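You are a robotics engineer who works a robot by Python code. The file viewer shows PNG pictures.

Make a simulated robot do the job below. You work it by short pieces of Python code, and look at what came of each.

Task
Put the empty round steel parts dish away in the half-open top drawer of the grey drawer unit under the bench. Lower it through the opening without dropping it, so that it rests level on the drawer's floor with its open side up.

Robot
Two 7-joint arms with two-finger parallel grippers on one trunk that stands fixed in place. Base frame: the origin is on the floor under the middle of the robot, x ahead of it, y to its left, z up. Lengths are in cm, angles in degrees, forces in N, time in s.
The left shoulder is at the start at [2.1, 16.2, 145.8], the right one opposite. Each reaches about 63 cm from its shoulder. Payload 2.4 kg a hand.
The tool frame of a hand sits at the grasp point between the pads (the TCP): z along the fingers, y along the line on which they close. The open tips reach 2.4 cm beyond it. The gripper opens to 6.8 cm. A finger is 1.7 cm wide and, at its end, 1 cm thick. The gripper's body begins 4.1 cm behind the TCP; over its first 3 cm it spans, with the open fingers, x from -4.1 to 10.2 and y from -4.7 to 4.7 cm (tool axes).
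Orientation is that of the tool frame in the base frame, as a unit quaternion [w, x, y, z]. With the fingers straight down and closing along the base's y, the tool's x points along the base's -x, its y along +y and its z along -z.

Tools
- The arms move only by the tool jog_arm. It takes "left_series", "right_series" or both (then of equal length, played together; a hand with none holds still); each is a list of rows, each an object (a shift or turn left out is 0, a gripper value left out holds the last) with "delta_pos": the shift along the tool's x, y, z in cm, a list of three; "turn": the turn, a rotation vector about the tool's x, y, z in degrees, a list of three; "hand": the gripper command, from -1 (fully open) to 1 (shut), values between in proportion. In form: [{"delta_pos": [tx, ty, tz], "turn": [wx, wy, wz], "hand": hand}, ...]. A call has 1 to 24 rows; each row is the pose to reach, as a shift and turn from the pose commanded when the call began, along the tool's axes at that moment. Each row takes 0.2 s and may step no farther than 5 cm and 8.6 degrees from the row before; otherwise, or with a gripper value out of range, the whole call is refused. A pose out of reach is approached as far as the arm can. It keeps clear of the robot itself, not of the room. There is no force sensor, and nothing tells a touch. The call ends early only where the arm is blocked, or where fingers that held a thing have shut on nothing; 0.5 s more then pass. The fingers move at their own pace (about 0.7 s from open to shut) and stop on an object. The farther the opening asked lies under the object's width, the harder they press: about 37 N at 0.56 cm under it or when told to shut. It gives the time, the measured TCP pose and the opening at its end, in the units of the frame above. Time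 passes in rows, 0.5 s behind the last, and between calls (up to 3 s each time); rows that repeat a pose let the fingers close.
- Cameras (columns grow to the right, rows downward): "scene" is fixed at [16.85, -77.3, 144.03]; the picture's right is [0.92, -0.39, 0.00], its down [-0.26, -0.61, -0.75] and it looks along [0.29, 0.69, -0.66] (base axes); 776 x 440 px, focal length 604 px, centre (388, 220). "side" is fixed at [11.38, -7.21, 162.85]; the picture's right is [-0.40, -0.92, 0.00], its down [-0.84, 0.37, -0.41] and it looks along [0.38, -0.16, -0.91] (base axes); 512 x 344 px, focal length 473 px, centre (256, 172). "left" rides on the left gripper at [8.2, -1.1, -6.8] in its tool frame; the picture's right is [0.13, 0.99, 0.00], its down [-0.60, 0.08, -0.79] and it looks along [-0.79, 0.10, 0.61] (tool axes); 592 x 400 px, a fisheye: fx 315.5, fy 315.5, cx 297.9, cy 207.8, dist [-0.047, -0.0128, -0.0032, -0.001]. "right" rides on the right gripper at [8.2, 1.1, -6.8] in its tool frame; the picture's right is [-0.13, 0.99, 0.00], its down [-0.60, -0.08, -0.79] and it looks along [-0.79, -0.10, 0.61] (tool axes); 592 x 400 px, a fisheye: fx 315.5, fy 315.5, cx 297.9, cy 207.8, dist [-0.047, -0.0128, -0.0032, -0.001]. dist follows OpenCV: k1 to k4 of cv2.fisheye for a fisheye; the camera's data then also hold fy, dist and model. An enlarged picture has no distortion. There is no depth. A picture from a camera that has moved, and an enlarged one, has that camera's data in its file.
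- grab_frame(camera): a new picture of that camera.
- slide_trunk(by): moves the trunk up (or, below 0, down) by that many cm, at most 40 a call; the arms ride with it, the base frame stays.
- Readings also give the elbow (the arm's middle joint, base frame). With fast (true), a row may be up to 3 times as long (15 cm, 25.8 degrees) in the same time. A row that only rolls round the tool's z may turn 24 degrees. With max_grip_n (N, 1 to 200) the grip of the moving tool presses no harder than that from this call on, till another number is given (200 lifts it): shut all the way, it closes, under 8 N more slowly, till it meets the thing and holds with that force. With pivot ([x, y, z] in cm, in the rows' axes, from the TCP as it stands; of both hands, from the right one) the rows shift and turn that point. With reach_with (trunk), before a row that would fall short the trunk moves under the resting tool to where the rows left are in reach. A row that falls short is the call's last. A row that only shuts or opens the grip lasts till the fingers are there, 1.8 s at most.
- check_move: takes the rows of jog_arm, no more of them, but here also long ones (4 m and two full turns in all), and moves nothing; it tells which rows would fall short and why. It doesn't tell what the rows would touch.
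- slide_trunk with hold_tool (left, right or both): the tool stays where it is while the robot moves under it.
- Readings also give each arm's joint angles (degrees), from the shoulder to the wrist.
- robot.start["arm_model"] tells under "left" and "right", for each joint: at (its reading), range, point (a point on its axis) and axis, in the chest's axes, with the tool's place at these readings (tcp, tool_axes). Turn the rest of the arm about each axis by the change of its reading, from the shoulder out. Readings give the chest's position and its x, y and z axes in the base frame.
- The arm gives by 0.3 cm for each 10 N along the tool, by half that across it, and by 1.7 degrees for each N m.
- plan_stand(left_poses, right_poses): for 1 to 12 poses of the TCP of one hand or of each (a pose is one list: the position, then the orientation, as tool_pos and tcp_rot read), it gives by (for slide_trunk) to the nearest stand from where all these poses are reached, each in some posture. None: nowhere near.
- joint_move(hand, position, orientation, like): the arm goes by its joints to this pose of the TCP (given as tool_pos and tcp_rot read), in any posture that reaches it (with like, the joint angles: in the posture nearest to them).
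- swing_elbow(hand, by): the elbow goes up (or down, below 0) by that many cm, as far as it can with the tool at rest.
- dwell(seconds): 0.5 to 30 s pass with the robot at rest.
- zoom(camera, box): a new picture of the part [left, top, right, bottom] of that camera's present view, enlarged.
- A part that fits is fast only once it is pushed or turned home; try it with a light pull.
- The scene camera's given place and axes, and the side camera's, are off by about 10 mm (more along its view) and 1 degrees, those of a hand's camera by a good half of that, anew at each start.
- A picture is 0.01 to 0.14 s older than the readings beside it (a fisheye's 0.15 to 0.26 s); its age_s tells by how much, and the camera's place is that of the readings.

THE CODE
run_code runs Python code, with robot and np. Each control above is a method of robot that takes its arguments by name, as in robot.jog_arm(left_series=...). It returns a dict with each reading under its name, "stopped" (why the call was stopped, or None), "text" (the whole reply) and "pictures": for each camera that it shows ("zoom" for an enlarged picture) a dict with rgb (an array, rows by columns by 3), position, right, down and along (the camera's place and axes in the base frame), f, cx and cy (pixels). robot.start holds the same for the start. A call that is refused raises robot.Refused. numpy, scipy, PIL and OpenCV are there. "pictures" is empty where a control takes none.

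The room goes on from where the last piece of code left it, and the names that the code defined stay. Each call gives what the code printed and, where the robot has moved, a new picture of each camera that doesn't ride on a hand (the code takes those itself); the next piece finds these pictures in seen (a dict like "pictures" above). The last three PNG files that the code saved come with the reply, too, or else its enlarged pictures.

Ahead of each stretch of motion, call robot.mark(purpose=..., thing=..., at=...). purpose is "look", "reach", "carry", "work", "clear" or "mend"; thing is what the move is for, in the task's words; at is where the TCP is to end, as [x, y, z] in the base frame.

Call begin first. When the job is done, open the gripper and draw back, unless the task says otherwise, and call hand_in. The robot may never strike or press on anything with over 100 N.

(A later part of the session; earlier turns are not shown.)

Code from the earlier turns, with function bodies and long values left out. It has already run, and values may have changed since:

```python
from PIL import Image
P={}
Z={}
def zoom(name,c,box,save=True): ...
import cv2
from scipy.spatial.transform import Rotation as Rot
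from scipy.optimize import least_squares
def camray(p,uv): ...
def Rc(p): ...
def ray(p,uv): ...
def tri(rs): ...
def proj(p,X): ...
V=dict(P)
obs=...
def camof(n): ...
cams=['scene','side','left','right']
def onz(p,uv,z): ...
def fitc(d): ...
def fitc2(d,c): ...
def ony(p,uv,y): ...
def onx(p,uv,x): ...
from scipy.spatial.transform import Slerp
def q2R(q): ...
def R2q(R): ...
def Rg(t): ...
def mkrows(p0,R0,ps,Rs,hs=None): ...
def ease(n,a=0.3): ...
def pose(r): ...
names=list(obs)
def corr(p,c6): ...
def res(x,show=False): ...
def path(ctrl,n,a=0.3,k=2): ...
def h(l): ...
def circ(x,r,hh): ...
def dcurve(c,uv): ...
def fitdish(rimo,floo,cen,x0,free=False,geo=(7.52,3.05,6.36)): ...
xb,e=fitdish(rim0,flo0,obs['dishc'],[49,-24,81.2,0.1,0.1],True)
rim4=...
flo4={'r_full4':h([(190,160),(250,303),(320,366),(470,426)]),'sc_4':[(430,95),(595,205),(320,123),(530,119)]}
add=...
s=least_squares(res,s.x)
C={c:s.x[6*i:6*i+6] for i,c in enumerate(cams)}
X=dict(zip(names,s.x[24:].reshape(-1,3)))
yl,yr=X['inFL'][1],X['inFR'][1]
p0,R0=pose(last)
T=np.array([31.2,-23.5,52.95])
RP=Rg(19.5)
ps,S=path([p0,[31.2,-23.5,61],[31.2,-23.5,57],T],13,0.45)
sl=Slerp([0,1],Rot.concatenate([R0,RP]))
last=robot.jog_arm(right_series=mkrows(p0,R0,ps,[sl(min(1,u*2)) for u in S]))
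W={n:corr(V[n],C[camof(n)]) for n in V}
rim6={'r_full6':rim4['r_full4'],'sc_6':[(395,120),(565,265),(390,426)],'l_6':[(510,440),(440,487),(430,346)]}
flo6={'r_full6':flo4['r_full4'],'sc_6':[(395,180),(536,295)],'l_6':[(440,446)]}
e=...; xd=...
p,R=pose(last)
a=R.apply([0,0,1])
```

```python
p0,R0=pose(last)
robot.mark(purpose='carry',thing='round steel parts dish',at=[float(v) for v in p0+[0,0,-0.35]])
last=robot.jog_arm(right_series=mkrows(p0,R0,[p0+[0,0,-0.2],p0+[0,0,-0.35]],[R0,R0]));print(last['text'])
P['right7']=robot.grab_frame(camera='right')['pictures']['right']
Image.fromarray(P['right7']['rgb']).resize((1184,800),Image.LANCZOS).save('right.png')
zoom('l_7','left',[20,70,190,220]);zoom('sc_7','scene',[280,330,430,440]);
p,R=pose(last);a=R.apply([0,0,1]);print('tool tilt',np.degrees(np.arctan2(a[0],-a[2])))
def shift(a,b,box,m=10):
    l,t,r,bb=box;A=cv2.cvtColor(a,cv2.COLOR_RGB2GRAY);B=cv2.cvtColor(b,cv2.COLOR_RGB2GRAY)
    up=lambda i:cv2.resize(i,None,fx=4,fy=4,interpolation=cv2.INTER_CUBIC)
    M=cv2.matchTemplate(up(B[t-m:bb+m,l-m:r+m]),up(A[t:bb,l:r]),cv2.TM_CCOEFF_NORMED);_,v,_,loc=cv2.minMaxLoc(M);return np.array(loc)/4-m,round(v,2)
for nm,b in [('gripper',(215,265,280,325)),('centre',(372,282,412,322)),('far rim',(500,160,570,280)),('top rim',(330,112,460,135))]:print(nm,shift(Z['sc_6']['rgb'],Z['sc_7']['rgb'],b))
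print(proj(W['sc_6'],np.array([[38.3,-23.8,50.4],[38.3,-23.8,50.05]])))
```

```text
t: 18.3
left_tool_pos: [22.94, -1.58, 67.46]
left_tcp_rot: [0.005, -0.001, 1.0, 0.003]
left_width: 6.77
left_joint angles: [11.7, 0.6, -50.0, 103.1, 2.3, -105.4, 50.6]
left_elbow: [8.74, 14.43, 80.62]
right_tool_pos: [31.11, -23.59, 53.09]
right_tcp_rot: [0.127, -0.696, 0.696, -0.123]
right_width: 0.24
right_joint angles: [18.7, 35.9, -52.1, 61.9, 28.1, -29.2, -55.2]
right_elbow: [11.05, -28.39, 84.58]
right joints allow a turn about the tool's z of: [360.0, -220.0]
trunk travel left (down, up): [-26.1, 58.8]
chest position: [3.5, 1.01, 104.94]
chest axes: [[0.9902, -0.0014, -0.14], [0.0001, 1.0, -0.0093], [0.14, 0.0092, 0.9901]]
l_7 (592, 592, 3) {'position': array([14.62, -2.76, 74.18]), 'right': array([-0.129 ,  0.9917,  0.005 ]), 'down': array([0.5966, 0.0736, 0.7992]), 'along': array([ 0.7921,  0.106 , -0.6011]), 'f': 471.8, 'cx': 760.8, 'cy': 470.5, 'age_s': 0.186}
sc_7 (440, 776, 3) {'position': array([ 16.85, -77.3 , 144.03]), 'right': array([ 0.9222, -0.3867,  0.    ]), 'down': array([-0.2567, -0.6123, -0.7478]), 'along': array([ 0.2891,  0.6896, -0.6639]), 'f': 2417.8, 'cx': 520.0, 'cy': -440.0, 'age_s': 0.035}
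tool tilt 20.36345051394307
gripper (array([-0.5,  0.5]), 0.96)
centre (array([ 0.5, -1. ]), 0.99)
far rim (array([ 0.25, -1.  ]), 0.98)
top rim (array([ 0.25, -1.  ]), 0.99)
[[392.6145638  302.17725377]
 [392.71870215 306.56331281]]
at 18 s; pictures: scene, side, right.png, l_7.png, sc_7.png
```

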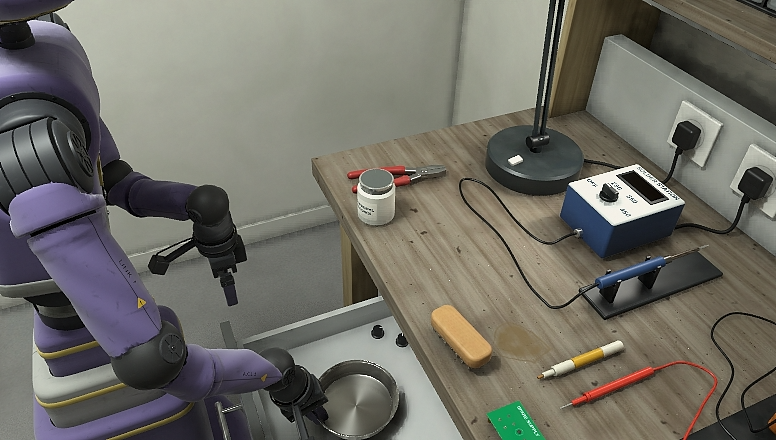

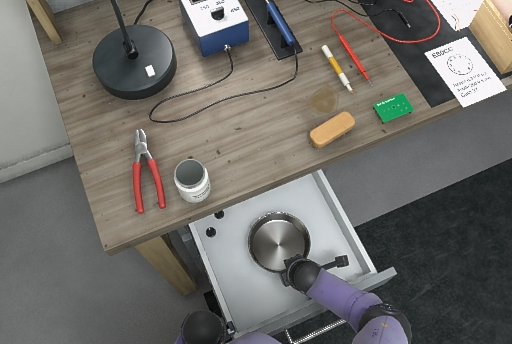

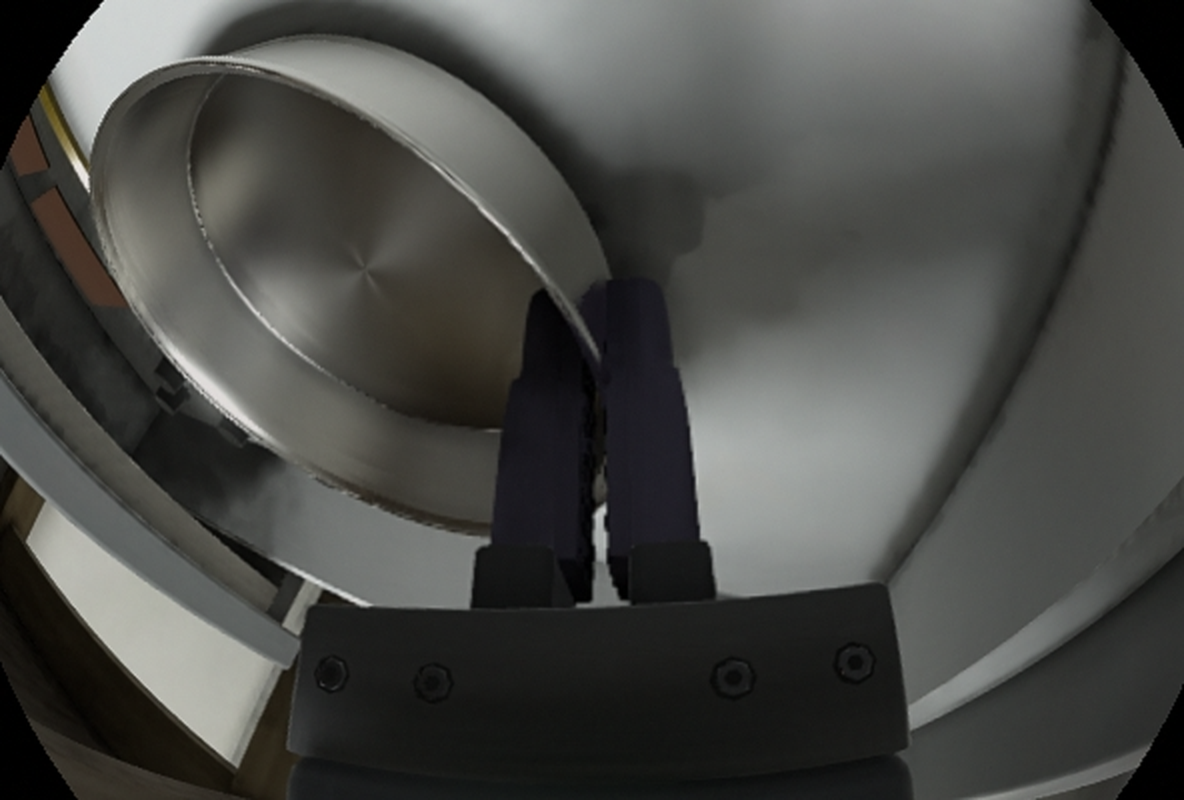

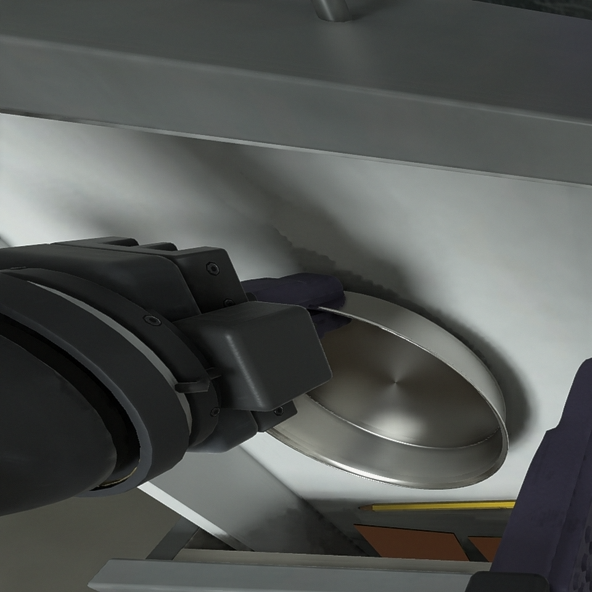

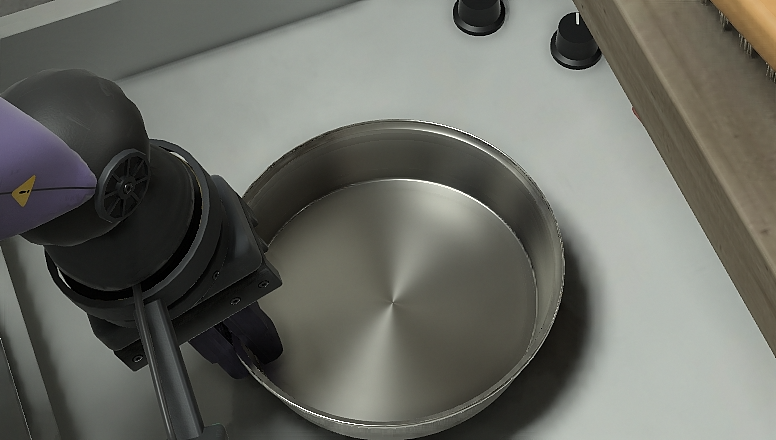

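```python
p0,R0=pose(last);E=np.array([28.5,-23.6,69.0])
robot.mark(purpose='clear',thing='round steel parts dish',at=[float(v) for v in E])
ps,S=path([p0,p0+[-1.2,0,4],E],8,0.4)
hs=[0.3]+[0.3 if q[2]<57 else -1 for q in ps]
last=robot.jog_arm(right_series=mkrows(p0,R0,[p0]+list(ps),[R0]*9,hs));print(last['text'])
P['right8']=robot.grab_frame(camera='right')['pictures']['right']
zoom('l_8','left',[20,70,190,220]);zoom('sc_8','scene',[280,330,430,440]);zoom('sd_8','side',[165,160,425,344]);
```

```text
t: 21.0
left_tool_pos: [22.97, -1.59, 67.48]
left_tcp_rot: [0.005, -0.001, 1.0, 0.003]
left_width: 6.77
left_joint angles: [11.6, 0.7, -50.1, 103.4, 2.2, -105.5, 50.7]
left_elbow: [8.53, 14.4, 81.02]
right_tool_pos: [28.95, -23.56, 68.34]
right_tcp_rot: [0.119, -0.696, 0.698, -0.12]
right_width: 6.76
right_joint angles: [8.8, 64.8, -41.8, 117.1, 30.5, -57.3, -37.8]
right_elbow: [7.63, -37.1, 92.83]
right joints allow a turn about the tool's z of: [250.0, -150.0]
trunk travel left (down, up): [-26.1, 58.8]
chest position: [3.69, 0.94, 104.97]
chest axes: [[0.99, -0.0012, -0.1413], [0.0, 1.0, -0.0084], [0.1413, 0.0084, 0.9899]]
l_8 (592, 592, 3) {'position': array([14.67, -2.81, 74.1 ]), 'right': array([-0.1311,  0.9913,  0.0063]), 'down': array([0.5968, 0.0739, 0.7989]), 'along': array([ 0.7915,  0.1086, -0.6013]), 'f': 471.8, 'cx': 760.8, 'cy': 470.5, 'age_s': 0.19}
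sc_8 (440, 776, 3) {'position': array([ 16.85, -77.3 , 144.03]), 'right': array([ 0.9222, -0.3867,  0.    ]), 'down': array([-0.2567, -0.6123, -0.7478]), 'along': array([ 0.2891,  0.6896, -0.6639]), 'f': 2417.8, 'cx': 520.0, 'cy': -440.0, 'age_s': 0.039}
sd_8 (344, 512, 3) {'position': array([ 11.38,  -7.21, 162.85]), 'right': array([-0.4023, -0.9155,  0.    ]), 'down': array([-0.8352,  0.367 , -0.4096]), 'along': array([ 0.375 , -0.1648, -0.9123]), 'f': 883.5, 'cx': 183.1, 'cy': 22.4, 'age_s': 0.03}
at 21 s; pictures: scene, side, l_8.png, sc_8.png, sd_8.png
```

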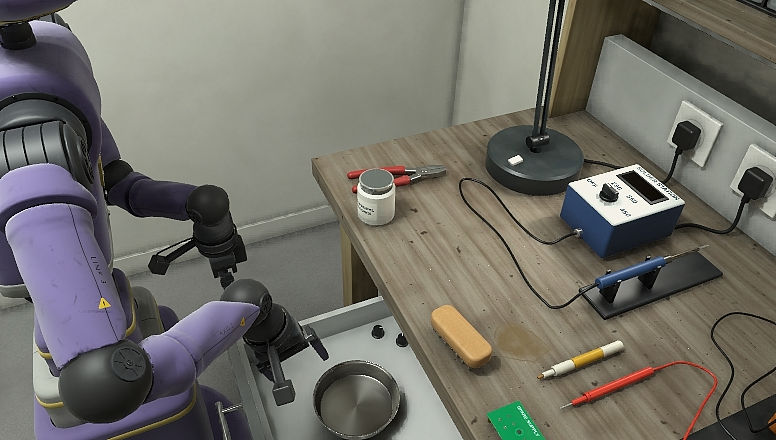

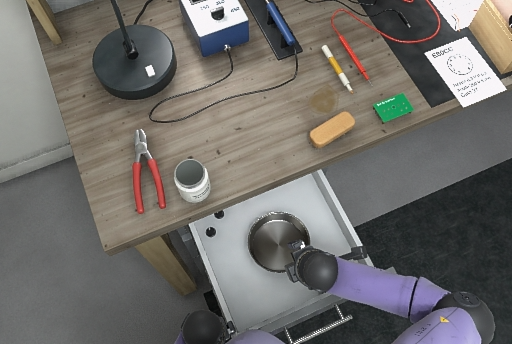

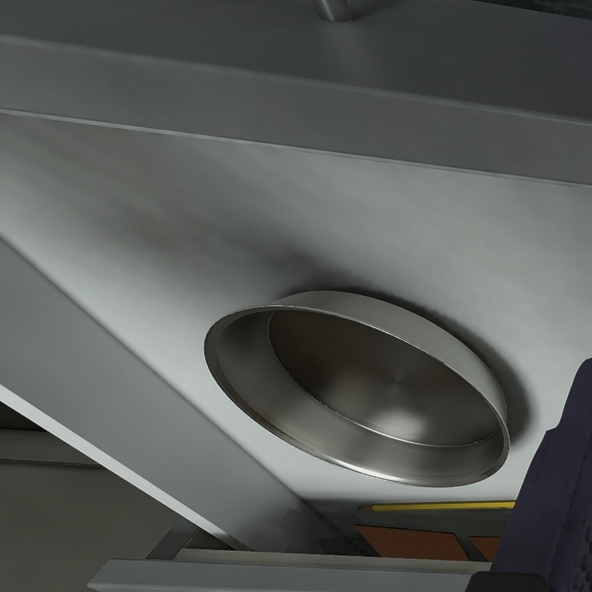

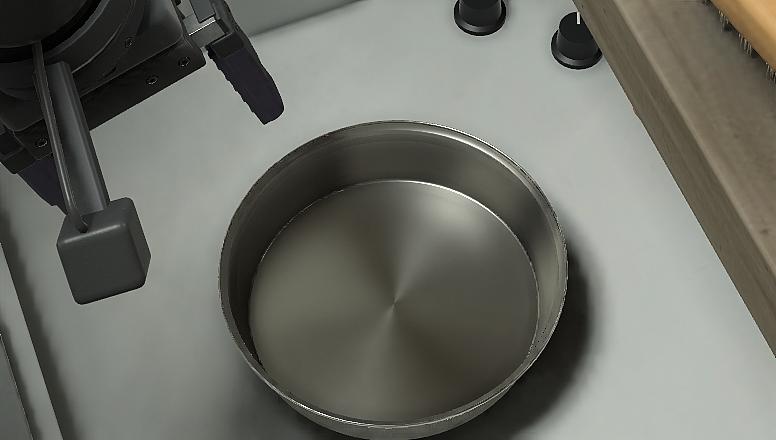

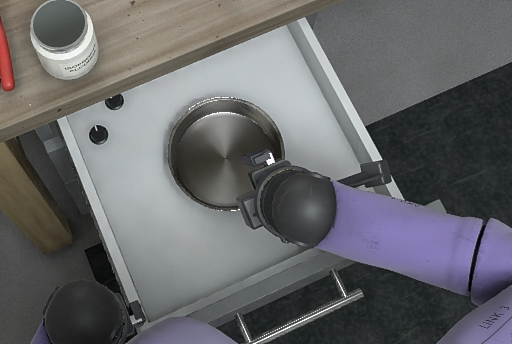

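```python
V.update(Z);W={n:corr(V[n],C[camof(n)]) for n in V}
rim8={'sc_8':[(397,120),(568,267),(392,426),(218,280)],'l_8':[(510,440),(440,487),(204,348),(262,305)],'sd_8':[(166,153),(222,96)]}
flo8={'sc_8':[(397,180),(539,297),(249,310)],'l_8':[(440,446),(269,330)]}
xd,e=fitdish(rim8,flo8,{'sc_8':(394,303),'l_8':(396,382),'sd_8':(227,158)},[38.2,-23.6,50.2,0.1,0.1],geo=xb[5:]);print(xd.round(2),e)
```

```text
[ 38.44 -23.71  50.13  -0.42  -0.26] 0.9280148028639904
at 21 s; pictures: none, as the robot has not moved
```

Request:
hand_in()

```text
Handed in.
```

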